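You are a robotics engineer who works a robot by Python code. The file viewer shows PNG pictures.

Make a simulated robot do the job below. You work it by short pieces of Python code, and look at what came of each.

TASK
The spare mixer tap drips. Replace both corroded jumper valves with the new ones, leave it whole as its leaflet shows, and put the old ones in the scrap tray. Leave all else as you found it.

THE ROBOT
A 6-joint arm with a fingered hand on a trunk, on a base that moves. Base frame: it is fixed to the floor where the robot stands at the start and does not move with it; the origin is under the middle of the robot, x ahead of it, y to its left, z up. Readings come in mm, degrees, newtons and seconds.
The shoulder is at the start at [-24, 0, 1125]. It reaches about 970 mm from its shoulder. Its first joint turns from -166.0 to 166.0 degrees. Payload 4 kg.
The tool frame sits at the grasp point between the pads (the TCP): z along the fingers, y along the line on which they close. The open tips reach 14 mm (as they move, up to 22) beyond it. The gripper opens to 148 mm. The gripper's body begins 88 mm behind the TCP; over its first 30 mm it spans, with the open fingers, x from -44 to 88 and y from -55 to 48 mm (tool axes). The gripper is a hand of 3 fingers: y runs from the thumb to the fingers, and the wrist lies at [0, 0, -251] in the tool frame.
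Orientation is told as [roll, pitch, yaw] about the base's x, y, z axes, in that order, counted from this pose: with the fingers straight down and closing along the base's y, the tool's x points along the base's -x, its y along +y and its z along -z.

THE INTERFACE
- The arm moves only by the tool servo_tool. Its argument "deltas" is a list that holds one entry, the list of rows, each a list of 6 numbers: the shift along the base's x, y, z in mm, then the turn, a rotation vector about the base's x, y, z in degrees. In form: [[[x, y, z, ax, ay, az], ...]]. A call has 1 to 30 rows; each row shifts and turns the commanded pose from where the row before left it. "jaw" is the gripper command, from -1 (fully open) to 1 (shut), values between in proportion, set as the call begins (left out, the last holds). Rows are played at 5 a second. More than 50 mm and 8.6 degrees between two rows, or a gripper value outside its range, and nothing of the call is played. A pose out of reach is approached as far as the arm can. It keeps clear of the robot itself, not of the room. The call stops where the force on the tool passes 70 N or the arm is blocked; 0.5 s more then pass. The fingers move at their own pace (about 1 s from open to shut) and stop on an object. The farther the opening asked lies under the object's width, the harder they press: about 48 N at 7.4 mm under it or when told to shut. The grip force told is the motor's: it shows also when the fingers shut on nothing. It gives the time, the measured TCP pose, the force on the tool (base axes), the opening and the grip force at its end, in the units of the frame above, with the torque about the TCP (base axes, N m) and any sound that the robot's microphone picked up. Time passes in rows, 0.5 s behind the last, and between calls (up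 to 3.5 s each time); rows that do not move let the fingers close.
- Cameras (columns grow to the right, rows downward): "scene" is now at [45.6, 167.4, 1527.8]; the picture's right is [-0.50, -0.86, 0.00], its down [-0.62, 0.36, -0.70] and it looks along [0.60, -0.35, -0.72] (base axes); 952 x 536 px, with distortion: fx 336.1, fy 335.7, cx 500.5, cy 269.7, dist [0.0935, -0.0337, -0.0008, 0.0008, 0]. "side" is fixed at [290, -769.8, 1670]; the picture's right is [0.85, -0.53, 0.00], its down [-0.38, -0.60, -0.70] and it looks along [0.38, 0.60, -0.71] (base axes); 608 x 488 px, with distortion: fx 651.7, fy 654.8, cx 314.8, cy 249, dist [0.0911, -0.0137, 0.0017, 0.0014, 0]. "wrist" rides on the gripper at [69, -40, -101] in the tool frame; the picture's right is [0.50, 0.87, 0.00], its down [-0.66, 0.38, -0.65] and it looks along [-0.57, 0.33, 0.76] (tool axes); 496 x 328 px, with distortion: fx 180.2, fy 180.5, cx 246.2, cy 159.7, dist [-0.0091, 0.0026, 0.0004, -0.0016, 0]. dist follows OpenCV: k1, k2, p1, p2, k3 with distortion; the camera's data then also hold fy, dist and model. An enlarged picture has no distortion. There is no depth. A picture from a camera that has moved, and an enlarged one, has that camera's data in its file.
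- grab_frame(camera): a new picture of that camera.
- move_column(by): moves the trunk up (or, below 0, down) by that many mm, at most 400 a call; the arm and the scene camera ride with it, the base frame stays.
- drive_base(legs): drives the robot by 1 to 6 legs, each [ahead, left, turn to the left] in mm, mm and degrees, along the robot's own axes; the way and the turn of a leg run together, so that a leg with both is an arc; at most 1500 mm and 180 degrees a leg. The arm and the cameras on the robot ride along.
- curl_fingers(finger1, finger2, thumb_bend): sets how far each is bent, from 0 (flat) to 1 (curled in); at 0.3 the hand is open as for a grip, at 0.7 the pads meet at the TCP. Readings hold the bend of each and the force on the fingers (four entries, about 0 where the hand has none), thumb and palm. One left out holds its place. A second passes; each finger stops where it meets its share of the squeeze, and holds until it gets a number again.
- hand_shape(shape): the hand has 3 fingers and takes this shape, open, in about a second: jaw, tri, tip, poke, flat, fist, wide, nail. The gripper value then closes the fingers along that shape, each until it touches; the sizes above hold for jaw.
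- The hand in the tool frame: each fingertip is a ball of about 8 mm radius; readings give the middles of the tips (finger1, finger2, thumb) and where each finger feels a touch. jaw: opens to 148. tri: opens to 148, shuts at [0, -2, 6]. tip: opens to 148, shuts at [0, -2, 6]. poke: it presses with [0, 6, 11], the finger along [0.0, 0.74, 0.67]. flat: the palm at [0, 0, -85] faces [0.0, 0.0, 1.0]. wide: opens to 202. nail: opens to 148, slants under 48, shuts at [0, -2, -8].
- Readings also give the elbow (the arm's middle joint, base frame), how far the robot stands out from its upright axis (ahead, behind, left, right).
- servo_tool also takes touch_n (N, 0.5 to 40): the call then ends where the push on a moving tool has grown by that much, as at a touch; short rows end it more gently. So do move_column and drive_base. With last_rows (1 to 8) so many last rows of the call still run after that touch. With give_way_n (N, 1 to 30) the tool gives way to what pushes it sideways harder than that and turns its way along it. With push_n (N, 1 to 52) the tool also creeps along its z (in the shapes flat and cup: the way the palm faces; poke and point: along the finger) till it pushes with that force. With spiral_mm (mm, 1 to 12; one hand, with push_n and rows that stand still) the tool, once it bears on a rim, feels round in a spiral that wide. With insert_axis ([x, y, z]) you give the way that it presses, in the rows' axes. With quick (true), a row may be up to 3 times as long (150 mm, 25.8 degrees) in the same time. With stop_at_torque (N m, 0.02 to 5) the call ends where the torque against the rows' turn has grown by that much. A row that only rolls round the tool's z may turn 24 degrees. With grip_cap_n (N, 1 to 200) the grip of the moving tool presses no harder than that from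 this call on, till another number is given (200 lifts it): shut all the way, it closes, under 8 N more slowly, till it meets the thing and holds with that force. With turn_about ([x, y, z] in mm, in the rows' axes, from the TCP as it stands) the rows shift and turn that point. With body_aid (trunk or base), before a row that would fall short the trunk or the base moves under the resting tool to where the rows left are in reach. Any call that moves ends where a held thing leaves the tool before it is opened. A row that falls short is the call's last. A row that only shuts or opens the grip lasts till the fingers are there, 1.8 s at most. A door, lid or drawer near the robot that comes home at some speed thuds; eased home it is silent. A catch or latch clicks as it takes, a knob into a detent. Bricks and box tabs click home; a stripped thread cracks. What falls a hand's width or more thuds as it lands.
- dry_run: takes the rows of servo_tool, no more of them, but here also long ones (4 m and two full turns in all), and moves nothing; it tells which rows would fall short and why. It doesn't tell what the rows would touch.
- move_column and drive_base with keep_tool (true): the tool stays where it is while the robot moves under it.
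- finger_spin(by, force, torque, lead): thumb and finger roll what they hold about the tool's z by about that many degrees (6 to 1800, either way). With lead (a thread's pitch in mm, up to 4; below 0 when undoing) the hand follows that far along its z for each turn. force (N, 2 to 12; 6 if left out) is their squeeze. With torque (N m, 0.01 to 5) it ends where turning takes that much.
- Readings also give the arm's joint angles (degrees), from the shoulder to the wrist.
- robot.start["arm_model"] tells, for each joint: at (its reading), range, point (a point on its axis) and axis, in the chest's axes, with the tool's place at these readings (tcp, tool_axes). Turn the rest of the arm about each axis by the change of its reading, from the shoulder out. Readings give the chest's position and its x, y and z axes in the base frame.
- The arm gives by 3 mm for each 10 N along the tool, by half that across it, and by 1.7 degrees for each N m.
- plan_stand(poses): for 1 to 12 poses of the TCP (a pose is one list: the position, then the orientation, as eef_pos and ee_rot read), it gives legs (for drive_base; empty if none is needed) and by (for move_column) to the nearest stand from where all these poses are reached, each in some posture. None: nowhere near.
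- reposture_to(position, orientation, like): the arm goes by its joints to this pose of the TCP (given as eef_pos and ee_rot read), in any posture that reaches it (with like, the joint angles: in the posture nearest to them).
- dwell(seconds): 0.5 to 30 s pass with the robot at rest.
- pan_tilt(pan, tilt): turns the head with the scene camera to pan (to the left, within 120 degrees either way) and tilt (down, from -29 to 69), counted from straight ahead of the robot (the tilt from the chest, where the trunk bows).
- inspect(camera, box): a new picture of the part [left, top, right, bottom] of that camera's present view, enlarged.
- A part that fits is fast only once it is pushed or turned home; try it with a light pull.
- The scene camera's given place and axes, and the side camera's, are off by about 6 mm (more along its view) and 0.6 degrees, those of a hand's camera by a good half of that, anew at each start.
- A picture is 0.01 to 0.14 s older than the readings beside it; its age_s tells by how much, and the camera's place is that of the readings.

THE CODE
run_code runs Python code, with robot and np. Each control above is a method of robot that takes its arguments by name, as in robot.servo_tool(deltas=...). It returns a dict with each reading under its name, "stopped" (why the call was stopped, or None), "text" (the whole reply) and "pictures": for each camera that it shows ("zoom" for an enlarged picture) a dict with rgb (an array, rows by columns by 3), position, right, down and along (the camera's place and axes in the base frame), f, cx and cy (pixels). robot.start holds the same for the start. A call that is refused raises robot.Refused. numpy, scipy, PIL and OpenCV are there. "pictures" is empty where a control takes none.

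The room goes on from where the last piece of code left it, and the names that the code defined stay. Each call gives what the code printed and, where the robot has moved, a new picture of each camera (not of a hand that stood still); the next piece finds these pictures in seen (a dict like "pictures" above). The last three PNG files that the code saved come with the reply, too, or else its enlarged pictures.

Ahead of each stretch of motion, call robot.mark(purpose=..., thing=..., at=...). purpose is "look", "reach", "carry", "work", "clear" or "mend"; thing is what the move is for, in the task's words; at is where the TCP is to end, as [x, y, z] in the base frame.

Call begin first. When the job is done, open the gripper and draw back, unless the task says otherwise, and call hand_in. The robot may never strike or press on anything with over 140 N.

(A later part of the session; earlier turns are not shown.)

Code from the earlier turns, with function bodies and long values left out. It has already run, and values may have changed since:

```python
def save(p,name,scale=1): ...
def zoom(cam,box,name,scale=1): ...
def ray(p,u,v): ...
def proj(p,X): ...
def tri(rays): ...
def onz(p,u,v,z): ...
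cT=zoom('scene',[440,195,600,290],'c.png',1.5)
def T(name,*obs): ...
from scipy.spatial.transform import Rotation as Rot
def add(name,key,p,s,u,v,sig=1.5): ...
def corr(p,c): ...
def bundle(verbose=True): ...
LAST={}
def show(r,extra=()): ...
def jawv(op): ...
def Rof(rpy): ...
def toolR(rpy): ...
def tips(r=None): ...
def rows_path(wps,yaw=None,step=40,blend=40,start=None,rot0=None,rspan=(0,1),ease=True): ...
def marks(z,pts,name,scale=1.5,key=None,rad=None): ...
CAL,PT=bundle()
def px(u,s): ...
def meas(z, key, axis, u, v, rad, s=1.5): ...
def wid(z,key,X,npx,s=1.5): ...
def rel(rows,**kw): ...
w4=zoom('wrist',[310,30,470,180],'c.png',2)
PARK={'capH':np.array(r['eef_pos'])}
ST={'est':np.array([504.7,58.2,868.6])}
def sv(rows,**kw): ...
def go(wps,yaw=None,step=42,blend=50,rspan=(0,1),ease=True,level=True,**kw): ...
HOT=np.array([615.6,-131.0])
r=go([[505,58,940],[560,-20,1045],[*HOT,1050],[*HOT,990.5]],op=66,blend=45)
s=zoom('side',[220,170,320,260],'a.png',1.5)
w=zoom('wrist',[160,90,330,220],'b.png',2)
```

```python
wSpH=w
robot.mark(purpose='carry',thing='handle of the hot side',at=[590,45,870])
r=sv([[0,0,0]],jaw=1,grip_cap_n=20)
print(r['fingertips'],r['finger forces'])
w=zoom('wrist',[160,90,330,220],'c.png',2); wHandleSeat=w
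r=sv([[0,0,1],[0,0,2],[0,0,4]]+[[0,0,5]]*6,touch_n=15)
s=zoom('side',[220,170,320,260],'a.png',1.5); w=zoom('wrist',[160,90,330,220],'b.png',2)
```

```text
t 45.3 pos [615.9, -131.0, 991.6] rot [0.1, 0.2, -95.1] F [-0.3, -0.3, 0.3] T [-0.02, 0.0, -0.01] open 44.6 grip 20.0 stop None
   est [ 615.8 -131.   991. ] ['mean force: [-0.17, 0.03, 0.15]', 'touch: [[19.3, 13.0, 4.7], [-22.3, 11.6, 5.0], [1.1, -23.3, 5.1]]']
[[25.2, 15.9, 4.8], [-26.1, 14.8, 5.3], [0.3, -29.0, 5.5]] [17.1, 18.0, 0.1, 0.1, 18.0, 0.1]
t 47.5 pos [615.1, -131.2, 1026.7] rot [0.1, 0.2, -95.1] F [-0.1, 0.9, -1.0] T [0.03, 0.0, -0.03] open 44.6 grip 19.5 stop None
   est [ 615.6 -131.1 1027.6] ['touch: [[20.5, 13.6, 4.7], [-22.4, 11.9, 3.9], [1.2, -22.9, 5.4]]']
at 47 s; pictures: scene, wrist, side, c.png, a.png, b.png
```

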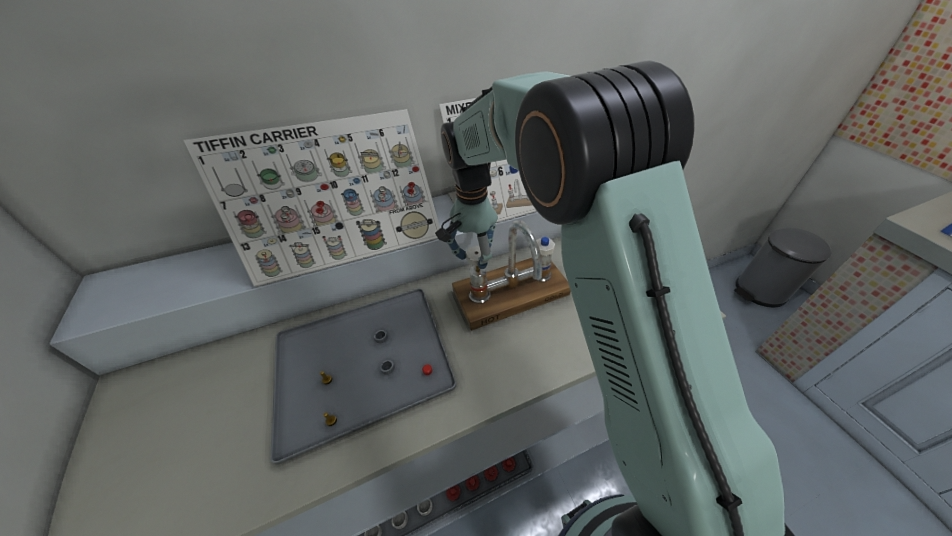

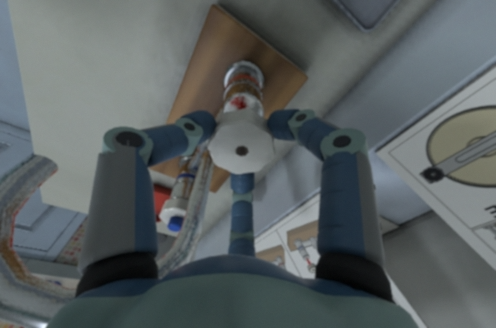

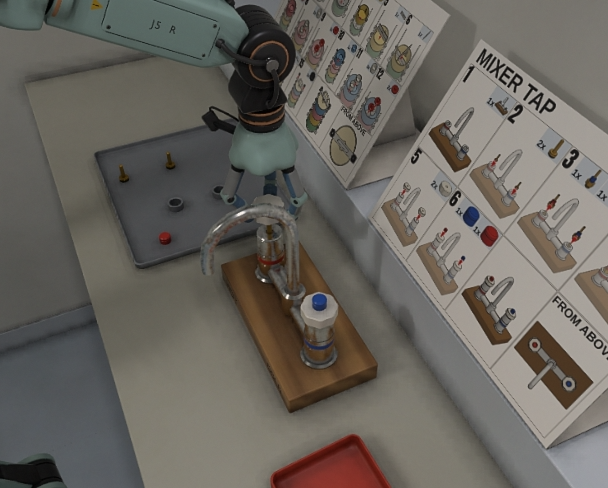

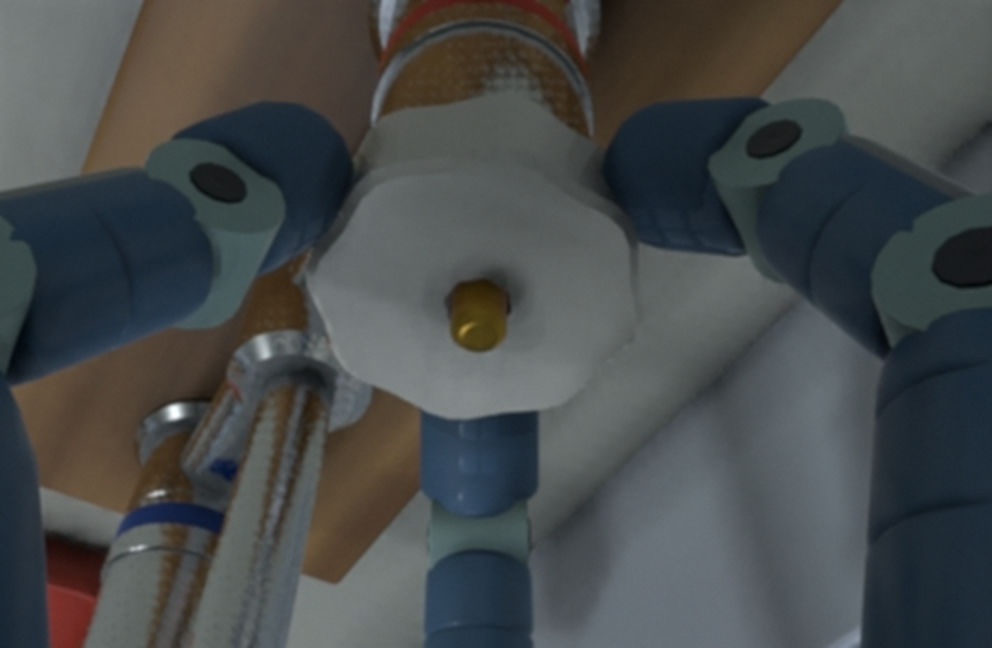

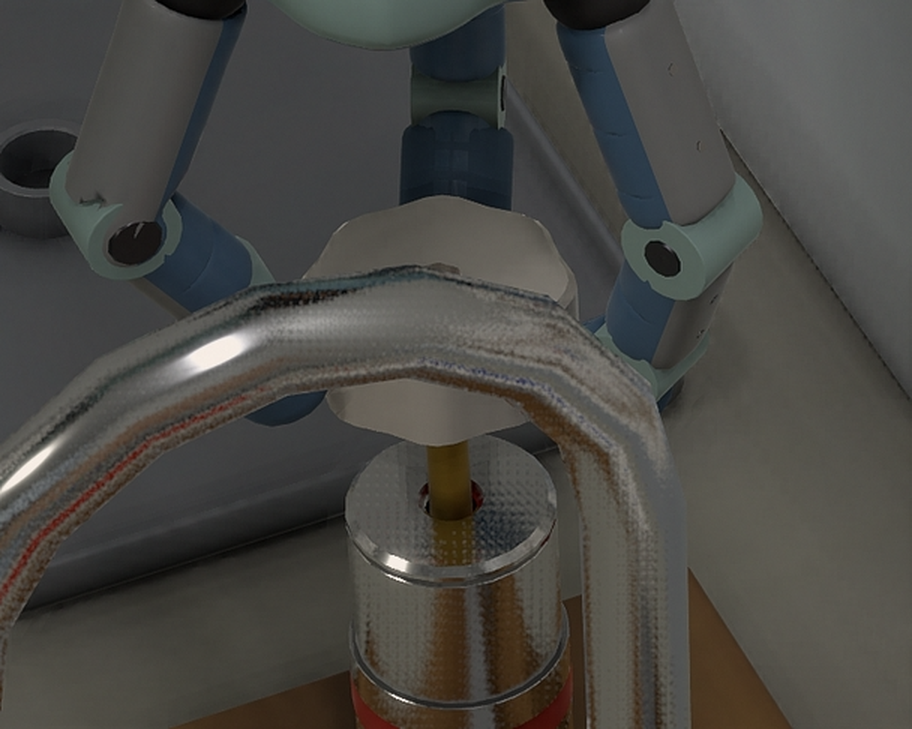

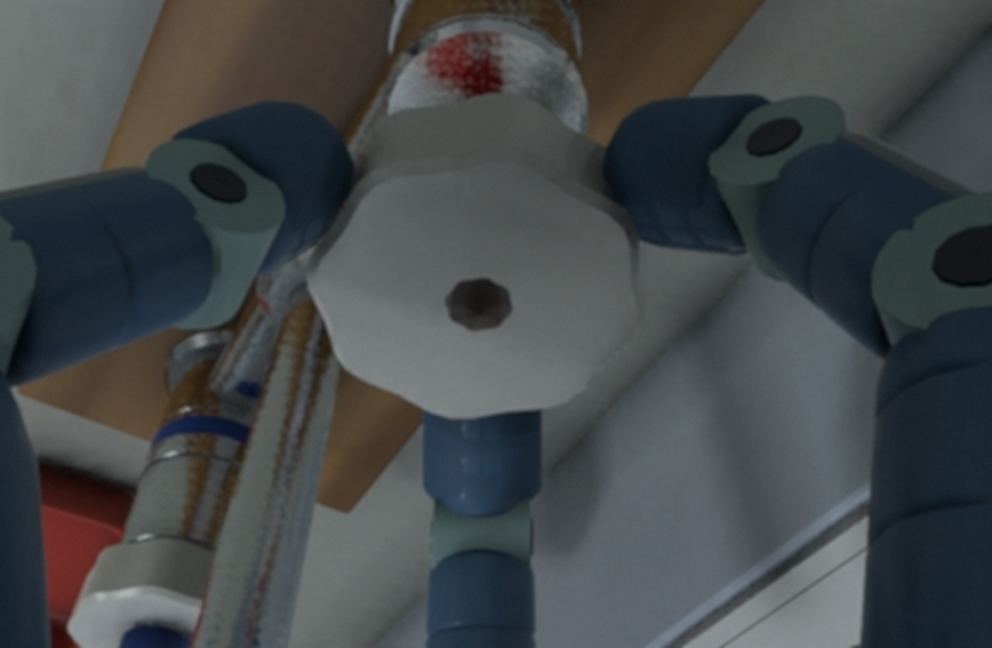

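```python
wHandleUp=w; sHandleUp=s
robot.mark(purpose='carry',thing='handle of the hot side',at=[588,58,870])
r=go([[612,-110,1045],[588,58,1000],[588,58,875]],blend=70)
r=sv([[0,0,-1.5]]*2+[[0,0,-1]]*6,touch_n=2.5)
PARK['handleH']=ST['est'].copy()
robot.mark(purpose='clear',thing='handle of the hot side',at=[588,58,900])
r=sv([[0,0,1],[0,0,0.5]],op=60)
s=zoom('side',[155,170,265,260],'c.png',1.5)
robot.mark(purpose='reach',thing='shroud of the hot side',at=[616,-131,968])
r=go([[588,58,945],[603,-30,1040],[*HOT,1045],[*HOT,968]],op=54,blend=45)
s=zoom('side',[220,185,320,275],'a.png',1.5); w=zoom('wrist',[160,90,330,220],'b.png',2)
```

```text
t 49.7 pos [587.1, 57.9, 875.3] rot [0.1, 0.2, -95.1] F [-0.6, -0.1, -0.6] T [0.01, -0.02, 0.02] open 44.6 grip 20.0 stop None
   est [587.7  58.  875.1] ['touch: [[21.1, 12.9, 4.5], [-22.8, 11.9, 5.1], [1.3, -24.2, 5.7]]']
t 51.8 pos [588.1, 58.1, 869.2] rot [0.1, 0.2, -95.1] F [-0.4, -0.5, 0.8] T [-0.01, 0.04, -0.05] open 44.4 grip 19.8 stop stopped in row 8: the force on the tool changed by as much as was asked; the commanded pose now lies on the row's line, as far along as the tool got
   est [587.8  58.  869.2] ['touch: [[20.3, 13.6, 5.0], [-21.7, 12.5, 5.6], [0.9, -24.1, 4.7]]']
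t 52.6 pos [588.4, 58.7, 870.0] rot [0.1, 0.2, -95.1] F [-0.1, 0.4, -0.4] T [-0.01, -0.02, -0.01] open 55.7 grip 0.1 stop None
   est [588.   58.2 870.5] []
t 54.9 pos [617.6, -131.0, 968.3] rot [0.1, 0.2, -95.1] F [-0.2, 0.0, -0.2] T [0.01, 0.03, 0.0] open 53.9 grip 0.2 stop None
   est [ 616.2 -131.   968.1] []
at 55 s; pictures: scene, wrist, side, c.png, a.png, b.png
```

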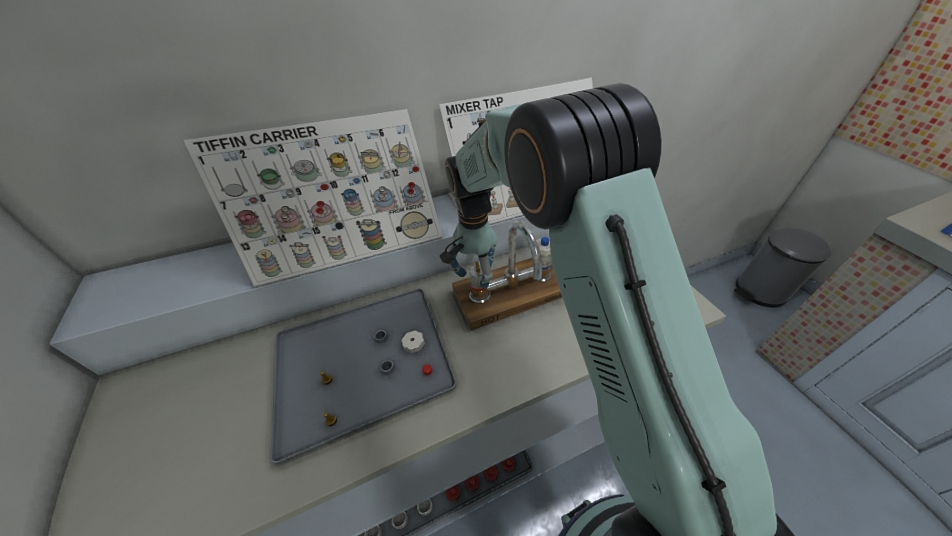

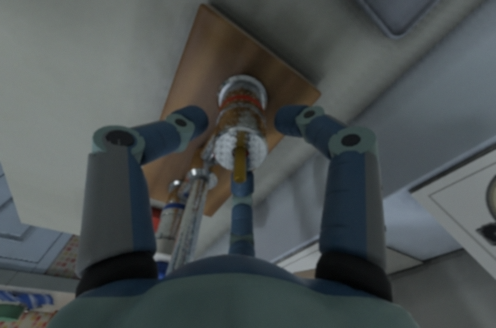

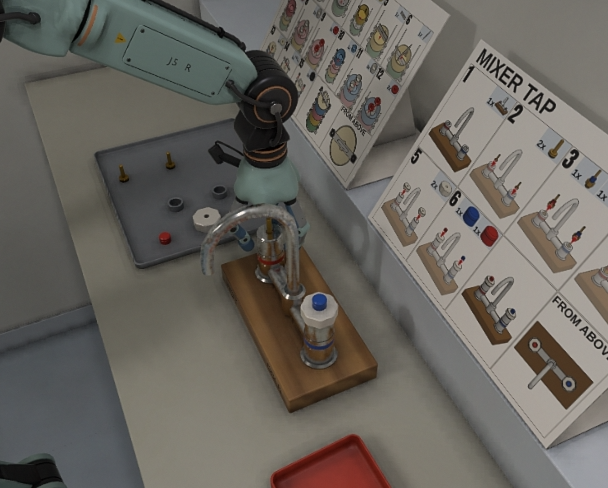

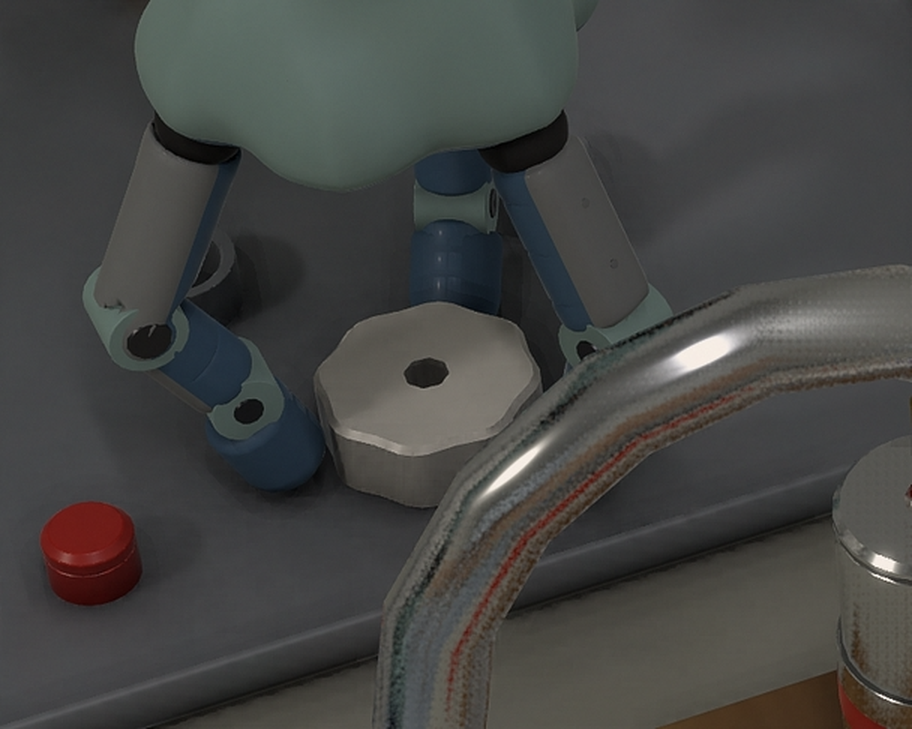

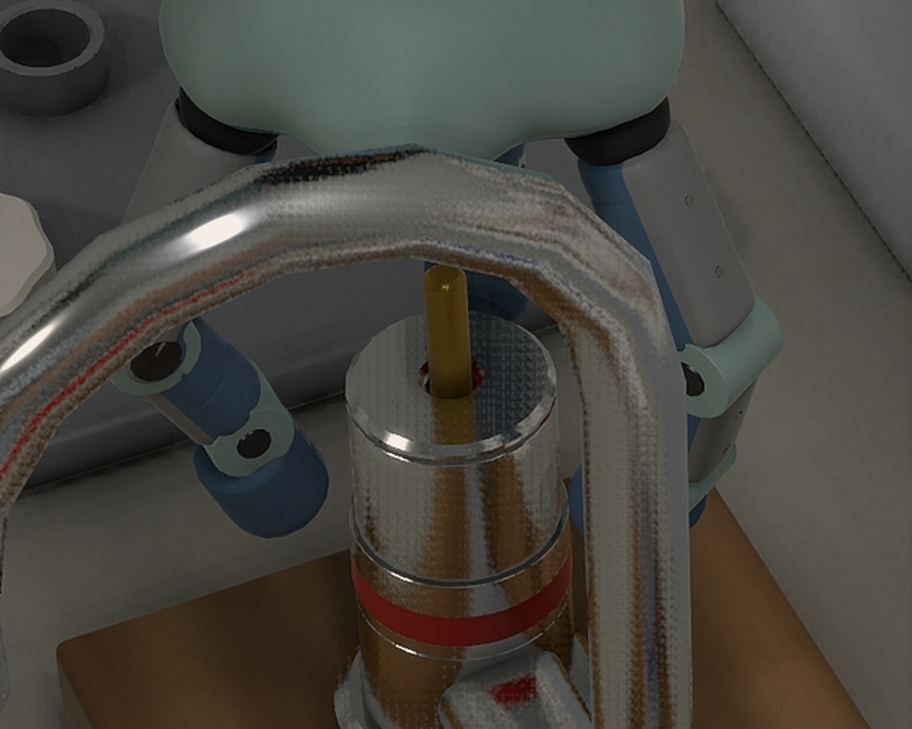

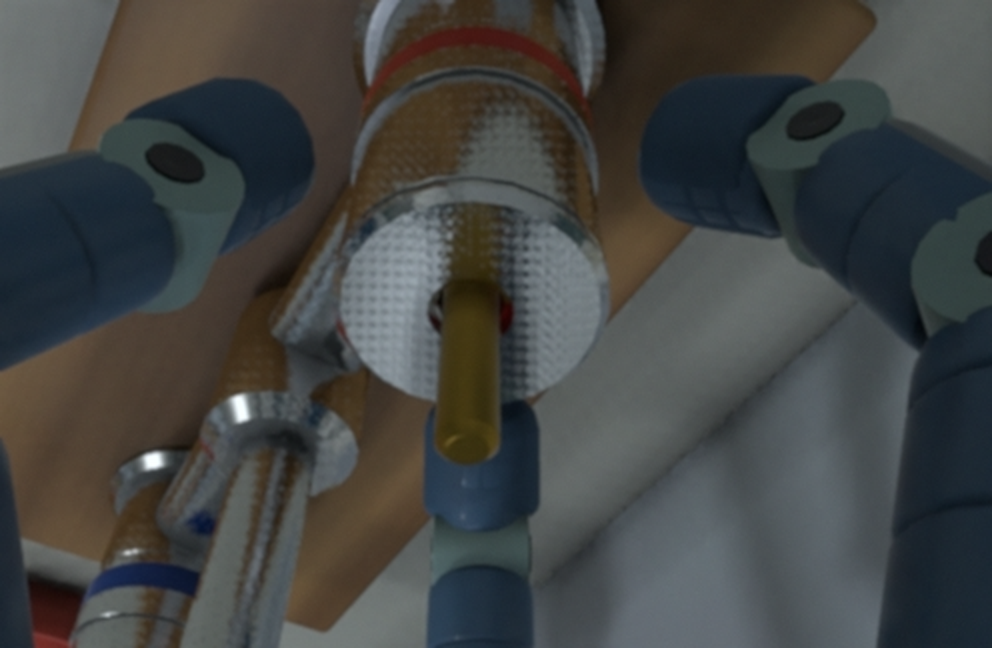

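```python
robot.mark(purpose='carry',thing='shroud of the hot side',at=[668,48,882])
r=sv([[-1.0,-0.2,0]]+[[0,0,0]]*4,jaw=1,grip_cap_n=20)
print(r['fingertips'],r['finger forces'])
w=zoom('wrist',[160,90,330,220],'c.png',2); wShroudSeat=w
r=sv([[0,0,1],[0,0,1],[0,0,2],[0,0,4]]+[[0,0,5]]*2,touch_n=12)
if not r['stopped']:
    r=sv([[0,0,12]]*4+[[0,0,8]])
s=zoom('side',[220,185,320,275],'a.png',1.5); c=zoom('scene',[420,220,560,305],'b.png',1.5); w=zoom('wrist',[160,60,330,190],'c.png',2)
```

```text
t 56.3 pos [614.5, -132.1, 968.7] rot [0.1, 0.2, -95.1] F [-0.6, 0.6, -0.8] T [0.03, -0.02, 0.02] open 35.5 grip 14.3 stop None
   est [ 615.  -131.5  968.3] ['mean force: [0.03, -0.01, 0.08]', 'touch: [[16.6, 11.1, 5.5], [-17.2, 8.8, 4.4], [0.9, -19.3, 5.4]]']
[[21.5, 12.3, 5.5], [-21.4, 12.5, 4.9], [0.5, -24.5, 4.8]] [15.1, 15.5, 0.0, 0.1, 15.7, 0.0]
t 58.0 pos [615.0, -131.4, 985.6] rot [0.1, 0.2, -95.1] F [-0.1, 0.2, -1.0] T [0.0, -0.02, -0.01] open 36.0 grip 13.7 stop None
   est [ 615.  -131.4  986.1] ['touch: [[17.0, 11.2, 5.2], [-16.6, 9.5, 5.1], [1.0, -19.2, 5.2]]']
t 59.5 pos [614.1, -131.5, 1041.4] rot [0.1, 0.2, -95.1] F [0.5, -0.7, -0.8] T [0.0, 0.03, 0.02] open 36.0 grip 14.6 stop None
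   est [ 614.7 -131.5 1041.9] ['touch: [[16.9, 10.8, 4.8], [-16.7, 8.3, 4.3], [0.9, -19.0, 5.1]]']
at 59 s; pictures: scene, wrist, side, a.png, b.png, c.png
```

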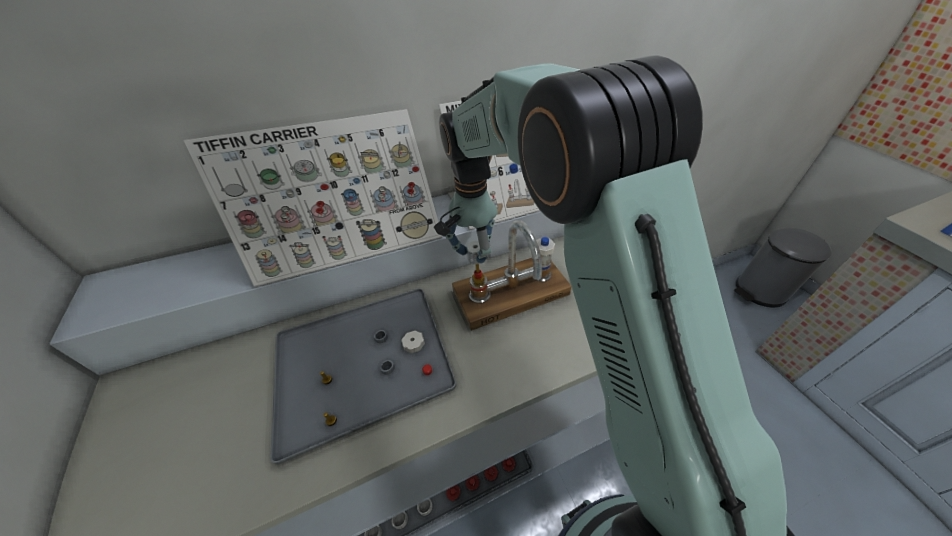

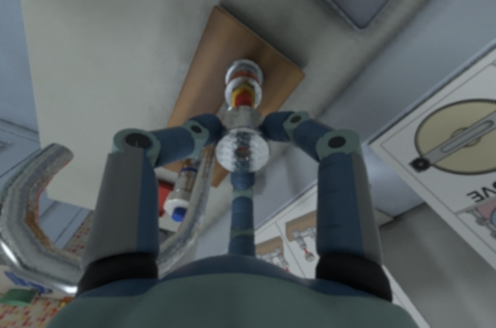

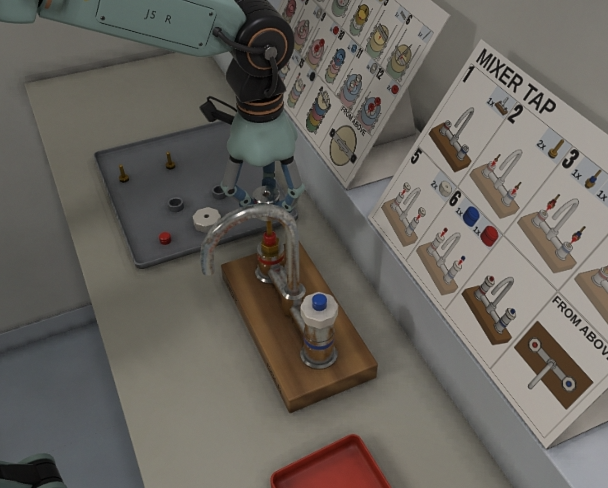

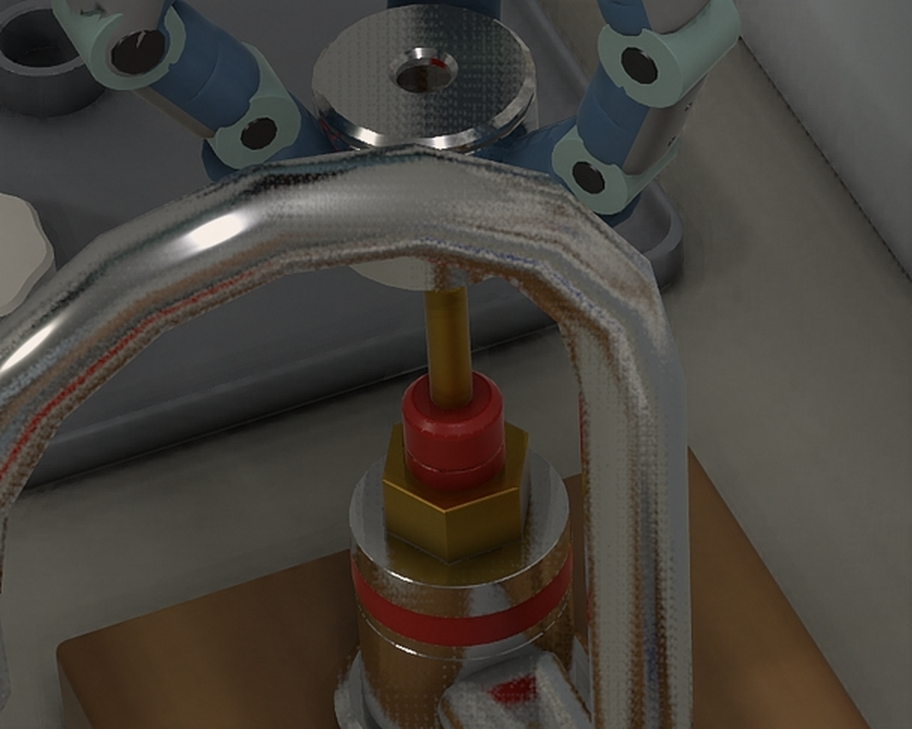

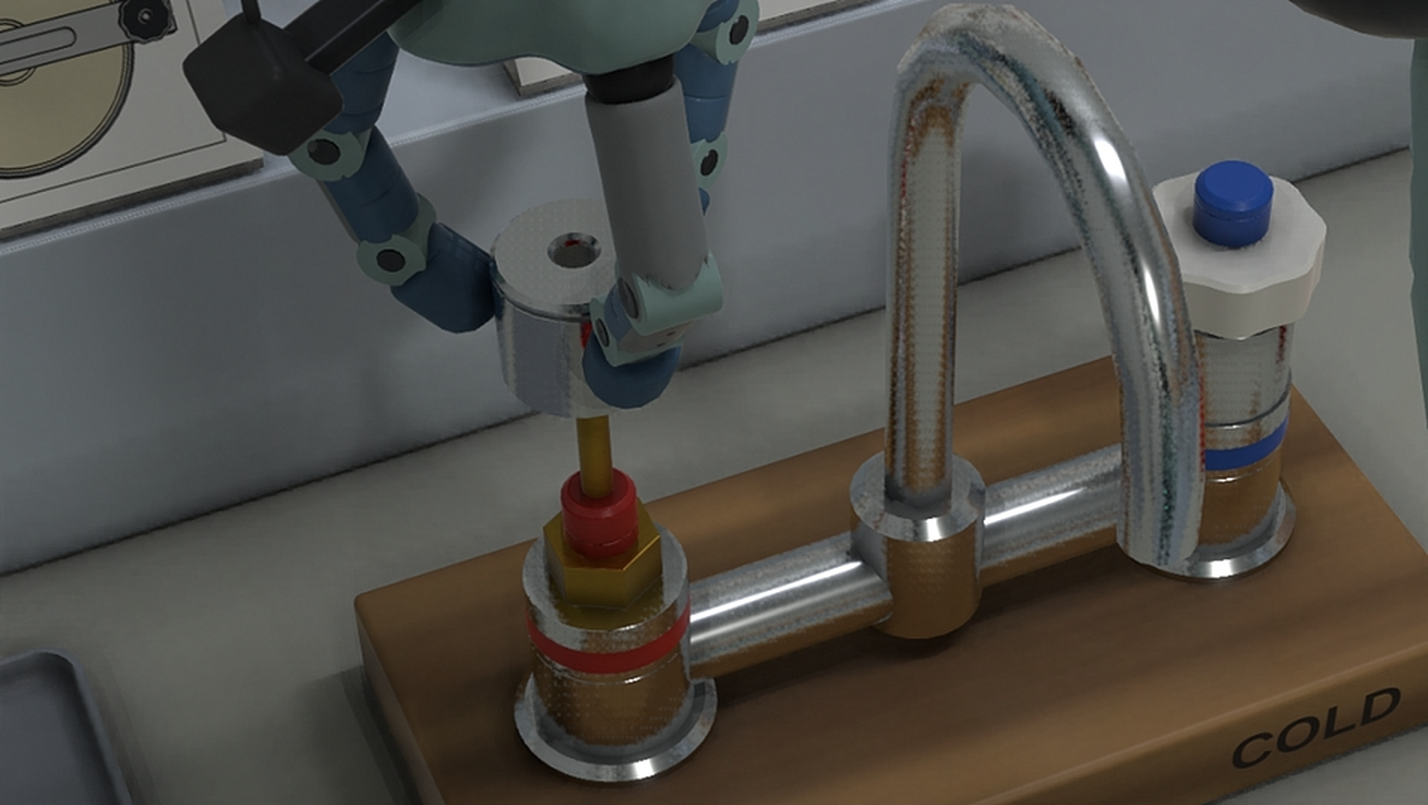

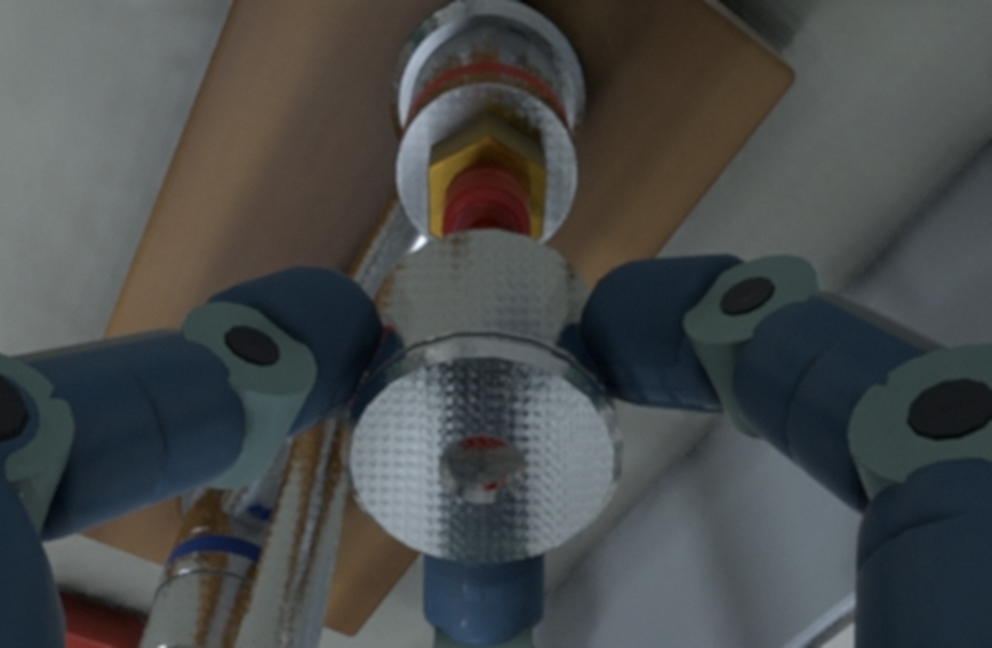

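```python
sHexH=s; cHexH=c; wShroudUp=w
q=corr(s,CAL['side']); A=np.r_[HOT,0]
print('hex top z',meas(s,'side',PT['rc'],445,510,15),'hex bottom',meas(s,'side',PT['rc'],447,560,15),'collar top',meas(s,'side',PT['rc'],452,437,9.3))
for u,v in [(445,510),(520,488),(529,432),(384,481),(392,425)]:
    X=onz(q,px(u,1.5),px(v,1.5),954); d=X[:2]-PT['rc'][:2]; print(X,np.linalg.norm(d).round(1),np.degrees(np.arctan2(d[1],d[0]))%60)
robot.mark(purpose='carry',thing='shroud of the hot side',at=[668,48,882])
r=go([[620,-112,1055],[668,48,1010],[668,48,888]],blend=70)
r=sv([[0,0,-1.5]]*2+[[0,0,-1]]*6,touch_n=2.5)
PARK['shroudH']=ST['est'].copy()
robot.mark(purpose='clear',thing='shroud of the hot side',at=[668,48,930])
r=sv([[0,0,0.3],[0,0,0.3]],op=52)
s=zoom('side',[200,150,310,240],'a.png',1.5); c=zoom('scene',[340,270,480,360],'b.png',1)
```

```text
hex top z 954.7778381653312 hex bottom 941.3129433012657 collar top 968.2699392163408
[ 607.5 -143.   954. ] 14.2 55.330720665341474
[ 622.2 -145.4  954. ] 15.6 55.36695302081135
[ 631.2 -133.3  954. ] 15.7 52.49735808679073
[ 601.5 -130.3  954. ] 14.1 55.93647103067286
[ 610. -118.  954.] 14.4 52.49492689431574
t 61.7 pos [668.0, 47.6, 887.3] rot [0.1, 0.1, -95.1] F [0.5, 0.4, -0.9] T [-0.01, 0.0, 0.01] open 36.1 grip 14.2 stop None
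   est [668.   47.9 887.8] ['touch: [[16.5, 11.1, 5.6], [-17.8, 9.2, 5.7], [1.1, -19.0, 4.5]]']
t 63.8 pos [667.5, 48.1, 881.7] rot [0.1, 0.2, -95.1] F [0.8, -0.5, 0.5] T [-0.01, 0.0, -0.01] open 36.7 grip 14.1 stop stopped in row 8: the force on the tool changed by as much as was asked; the commanded pose now lies on the row's line, as far along as the tool got
   est [667.9  47.9 881.7] ['touch: [[16.8, 11.1, 5.1], [-17.5, 8.8, 5.1], [1.2, -19.0, 4.7]]']
t 65.0 pos [667.6, 48.2, 881.6] rot [0.1, 0.2, -95.1] F [0.1, 0.5, 0.9] T [-0.02, -0.01, 0.01] open 53.4 grip 0.1 stop None
   est [667.8  48.  882.1] []
at 65 s; pictures: scene, wrist, side, a.png, b.png
```

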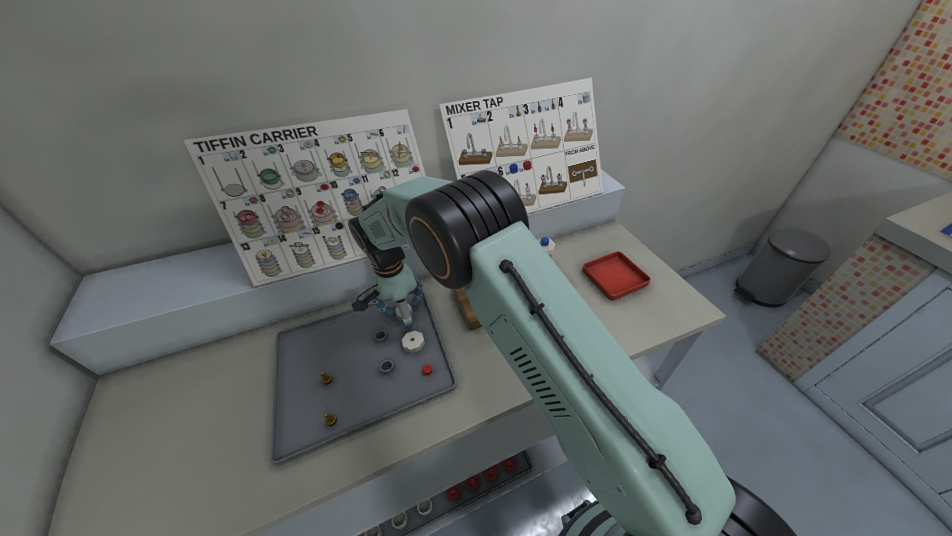

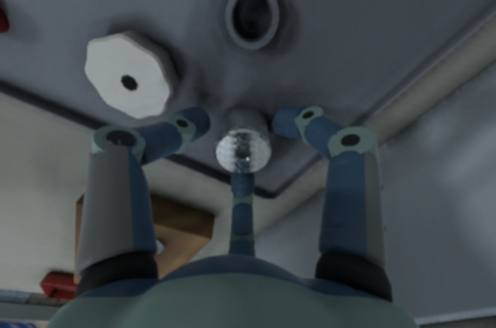

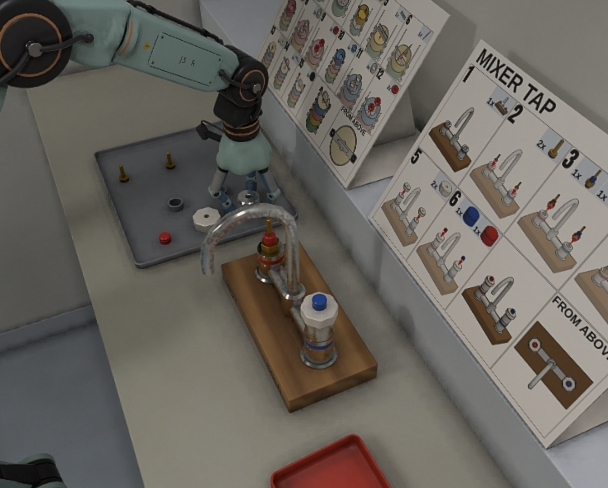

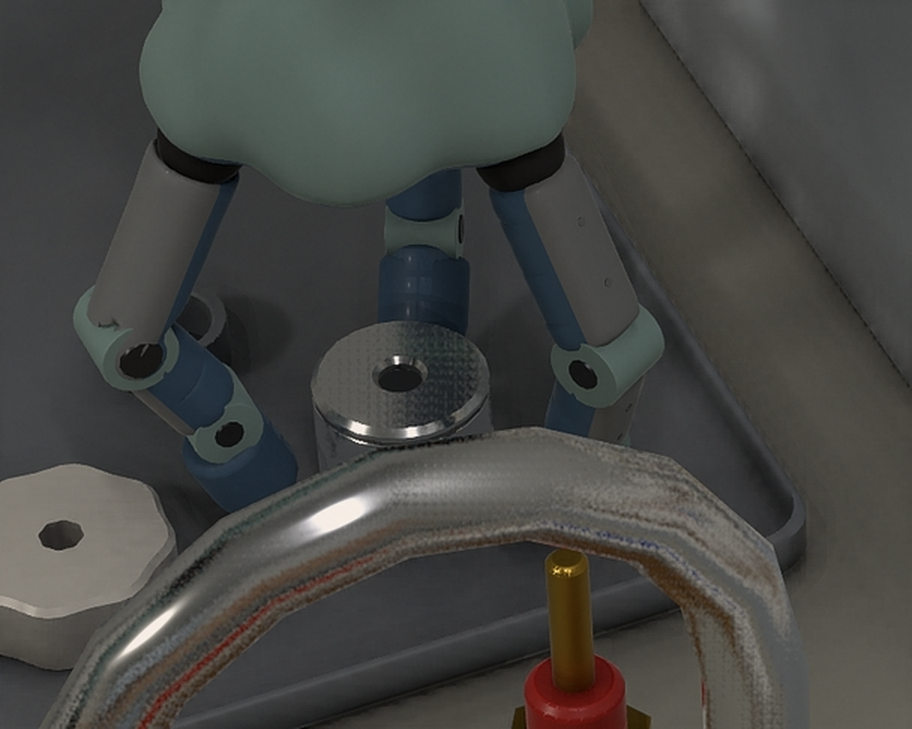

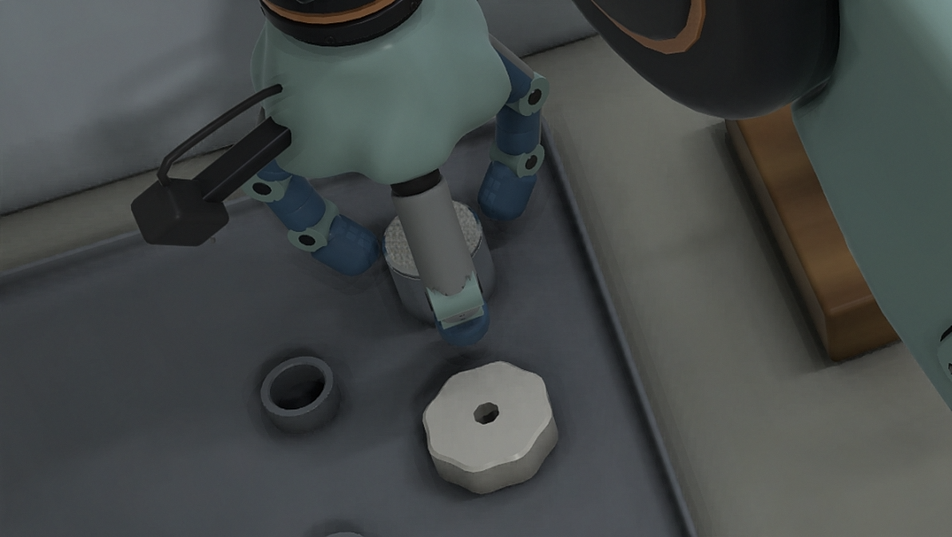

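```python
zl=zoom('scene',[430,72,610,185],'a.png',1.5)
zl2=zoom('scene',[380,70,660,240],'b.png',1.3)
sl=zoom('side',[300,0,608,300],'c.png',1.5)
```

```text
at 65 s; pictures: a.png, b.png, c.png
```

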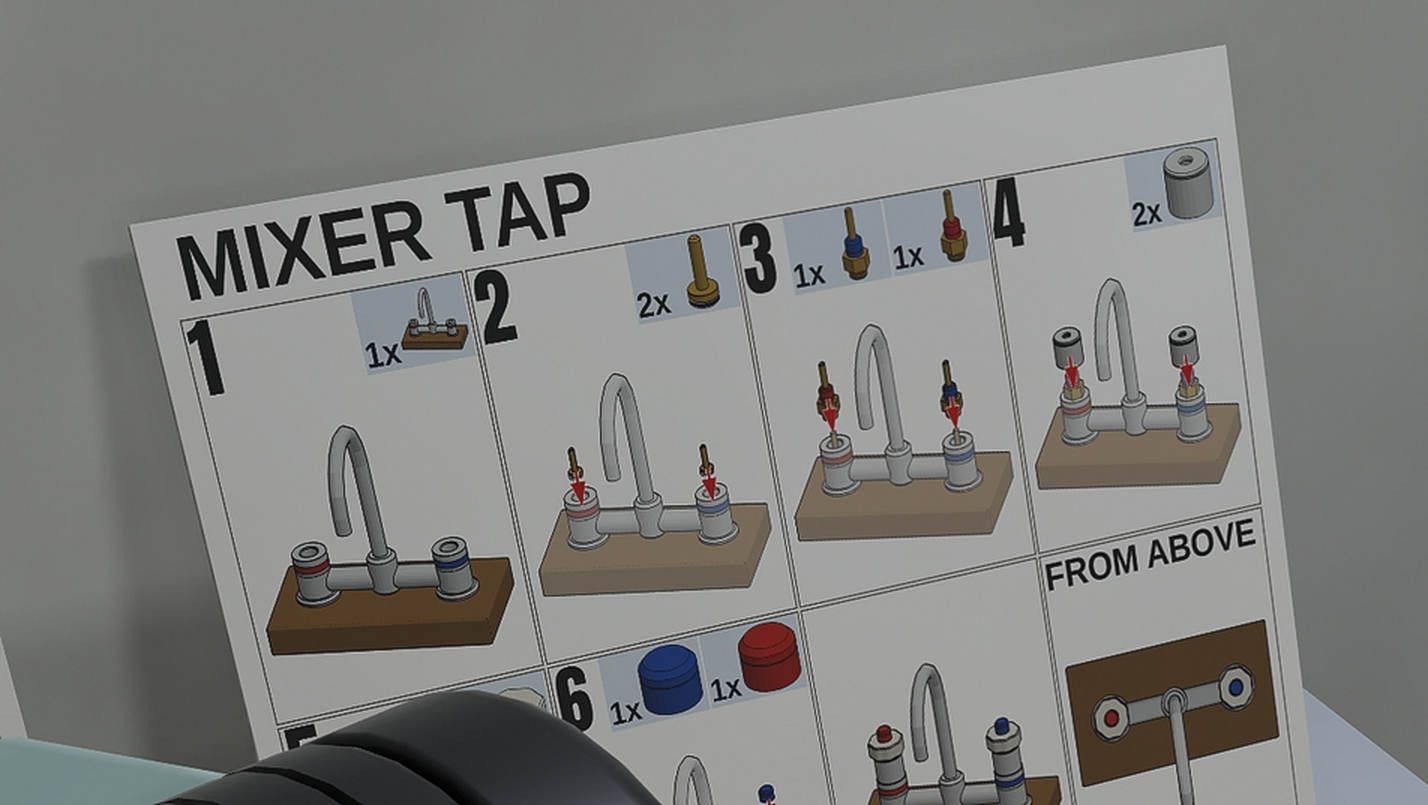

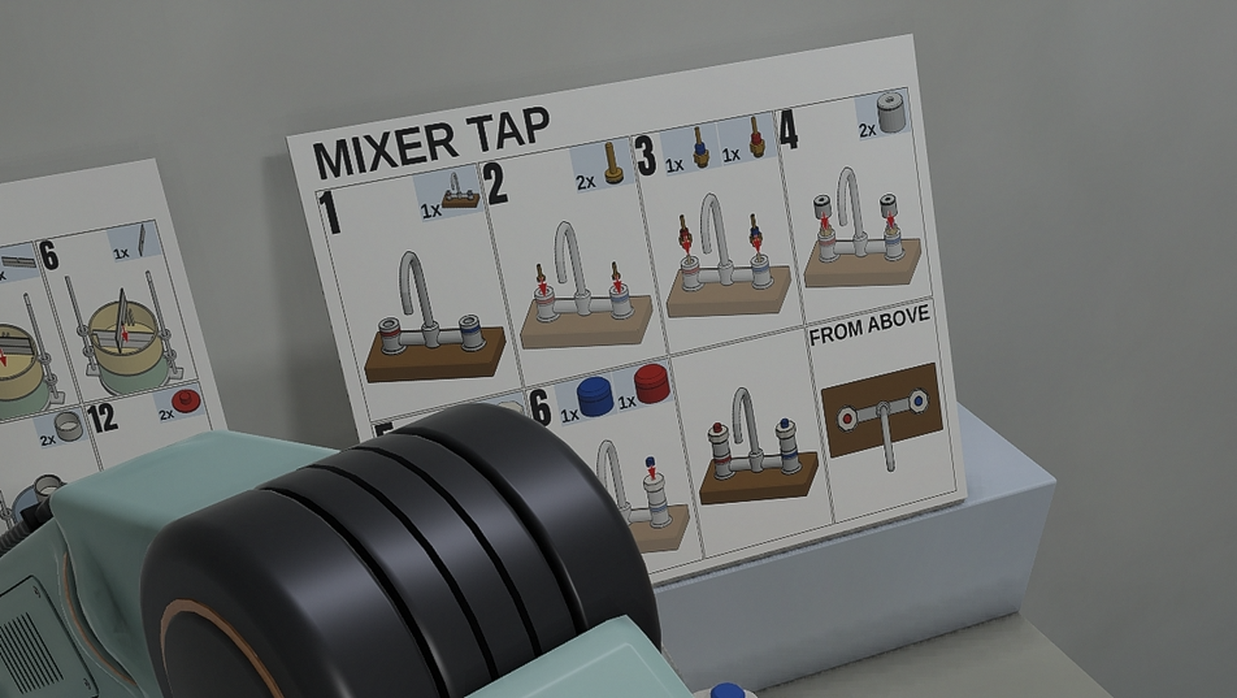

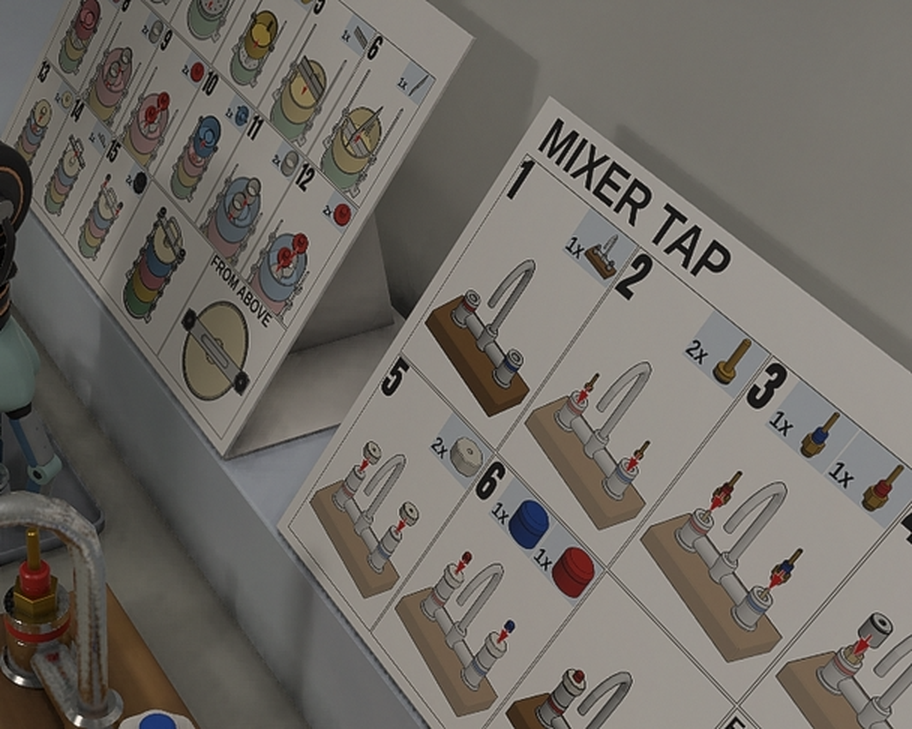

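```python
def TC(name,*obs):
    X,e=tri([ray(corr(p,CAL[k]),px(u,s),px(v,s)) for k,p,s,u,v in obs]); print(name,X,np.round(e,1)); return X
a=TC('leaf TL',('side',sl,1.5,550,96),('scene',zl2,1.3,287,137))
b=TC('leaf BL',('side',sl,1.5,277,527),('scene',cT,1.5,373,106))
TC('tiffin BR',('side',sl,1.5,224,457),('scene',cT,1.5,161,161))
TC('tiffin TR',('side',sl,1.5,474,37),('scene',zl2,1.3,154,159))
print(onz(corr(zl2,CAL['scene']),966/1.3,498/1.3,b[2]))
rows=rows_path([[668,48,960],[630,-50,1045],[615.2,-131.2,1050],[615.2,-131.2,956]],yaw=-245.5,start=ST['est'],rspan=(0.2,0.85),blend=45)
print(len(rows)); print(robot.dry_run(deltas=[rows.tolist()])['text'])
```

```text
leaf TL [ 908.  -203.7 1233.9] [1.1 1.1]
leaf BL [ 761.3 -184.   972.8] [1.1 1.1]
tiffin BR [ 771.1 -110.1  972.5] [1.2 1.2]
tiffin TR [ 918.1 -129.  1233.6] [1.1 1.1]
[ 709.4 -599.3  972.8]
30
every row is in reach
fingertips at the last pose, as now bent (base frame): [[612.0, -165.0, 950.0], [587.0, -112.0, 949.0], [645.0, -117.0, 950.0]]
at 65 s; pictures: scene, wrist, side
```

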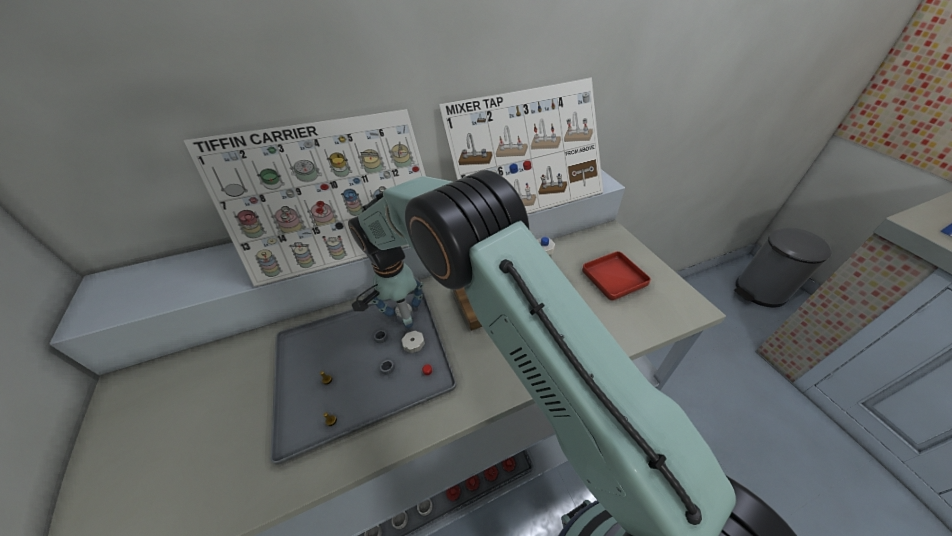

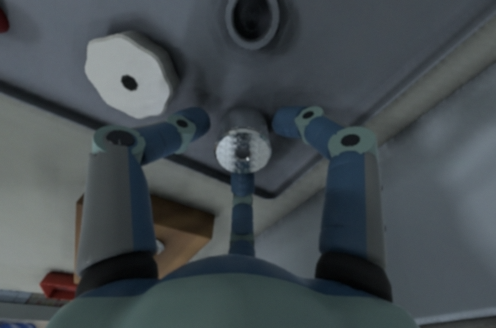

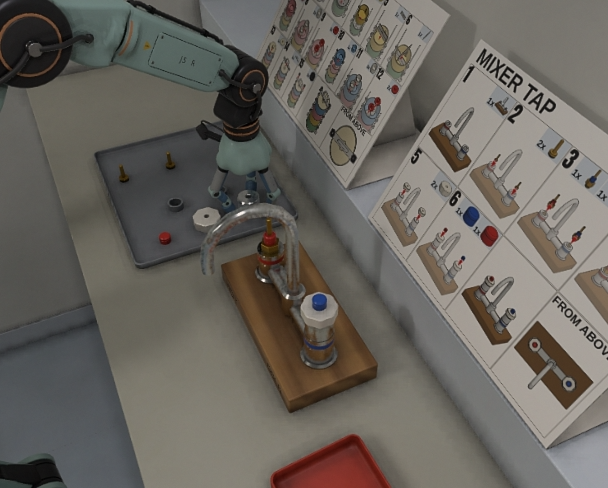

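```python
HOT=np.array([615.2,-131.2])
robot.mark(purpose='reach',thing='headwork of the hot side',at=[615,-131,956])
rows=rows_path([[668,48,960],[630,-50,1045],[*HOT,1050],[*HOT,956]],yaw=-245.5,start=ST['est'],rspan=(0.1,0.97),blend=45)
print(len(rows),np.abs(rows[:,5]).max())
r=sv(rows,op=46)
print(r['joint angles'],r['fingertips'])
s=zoom('side',[220,185,320,275],'a.png',1.5); c=zoom('scene',[420,220,560,305],'b.png',1.5); w=zoom('wrist',[160,90,330,220],'c.png',2)
```

```text
23 8.021975091340659
t 70.0 pos [614.8, -130.6, 955.5] rot [0.2, -0.1, 114.5] F [-0.1, -1.0, -0.3] T [0.0, -0.01, 0.01] open 45.4 grip 0.0 stop None
   est [ 615.1 -131.   955.9] []
[6.4, 32.8, 0.0, 87.1, 1.0, 52.8, 148.6] [[27.7, 14.5, 5.8], [-27.1, 14.8, 6.5], [0.2, -31.1, 5.8]]
at 70 s; pictures: scene, wrist, side, a.png, b.png, c.png
```

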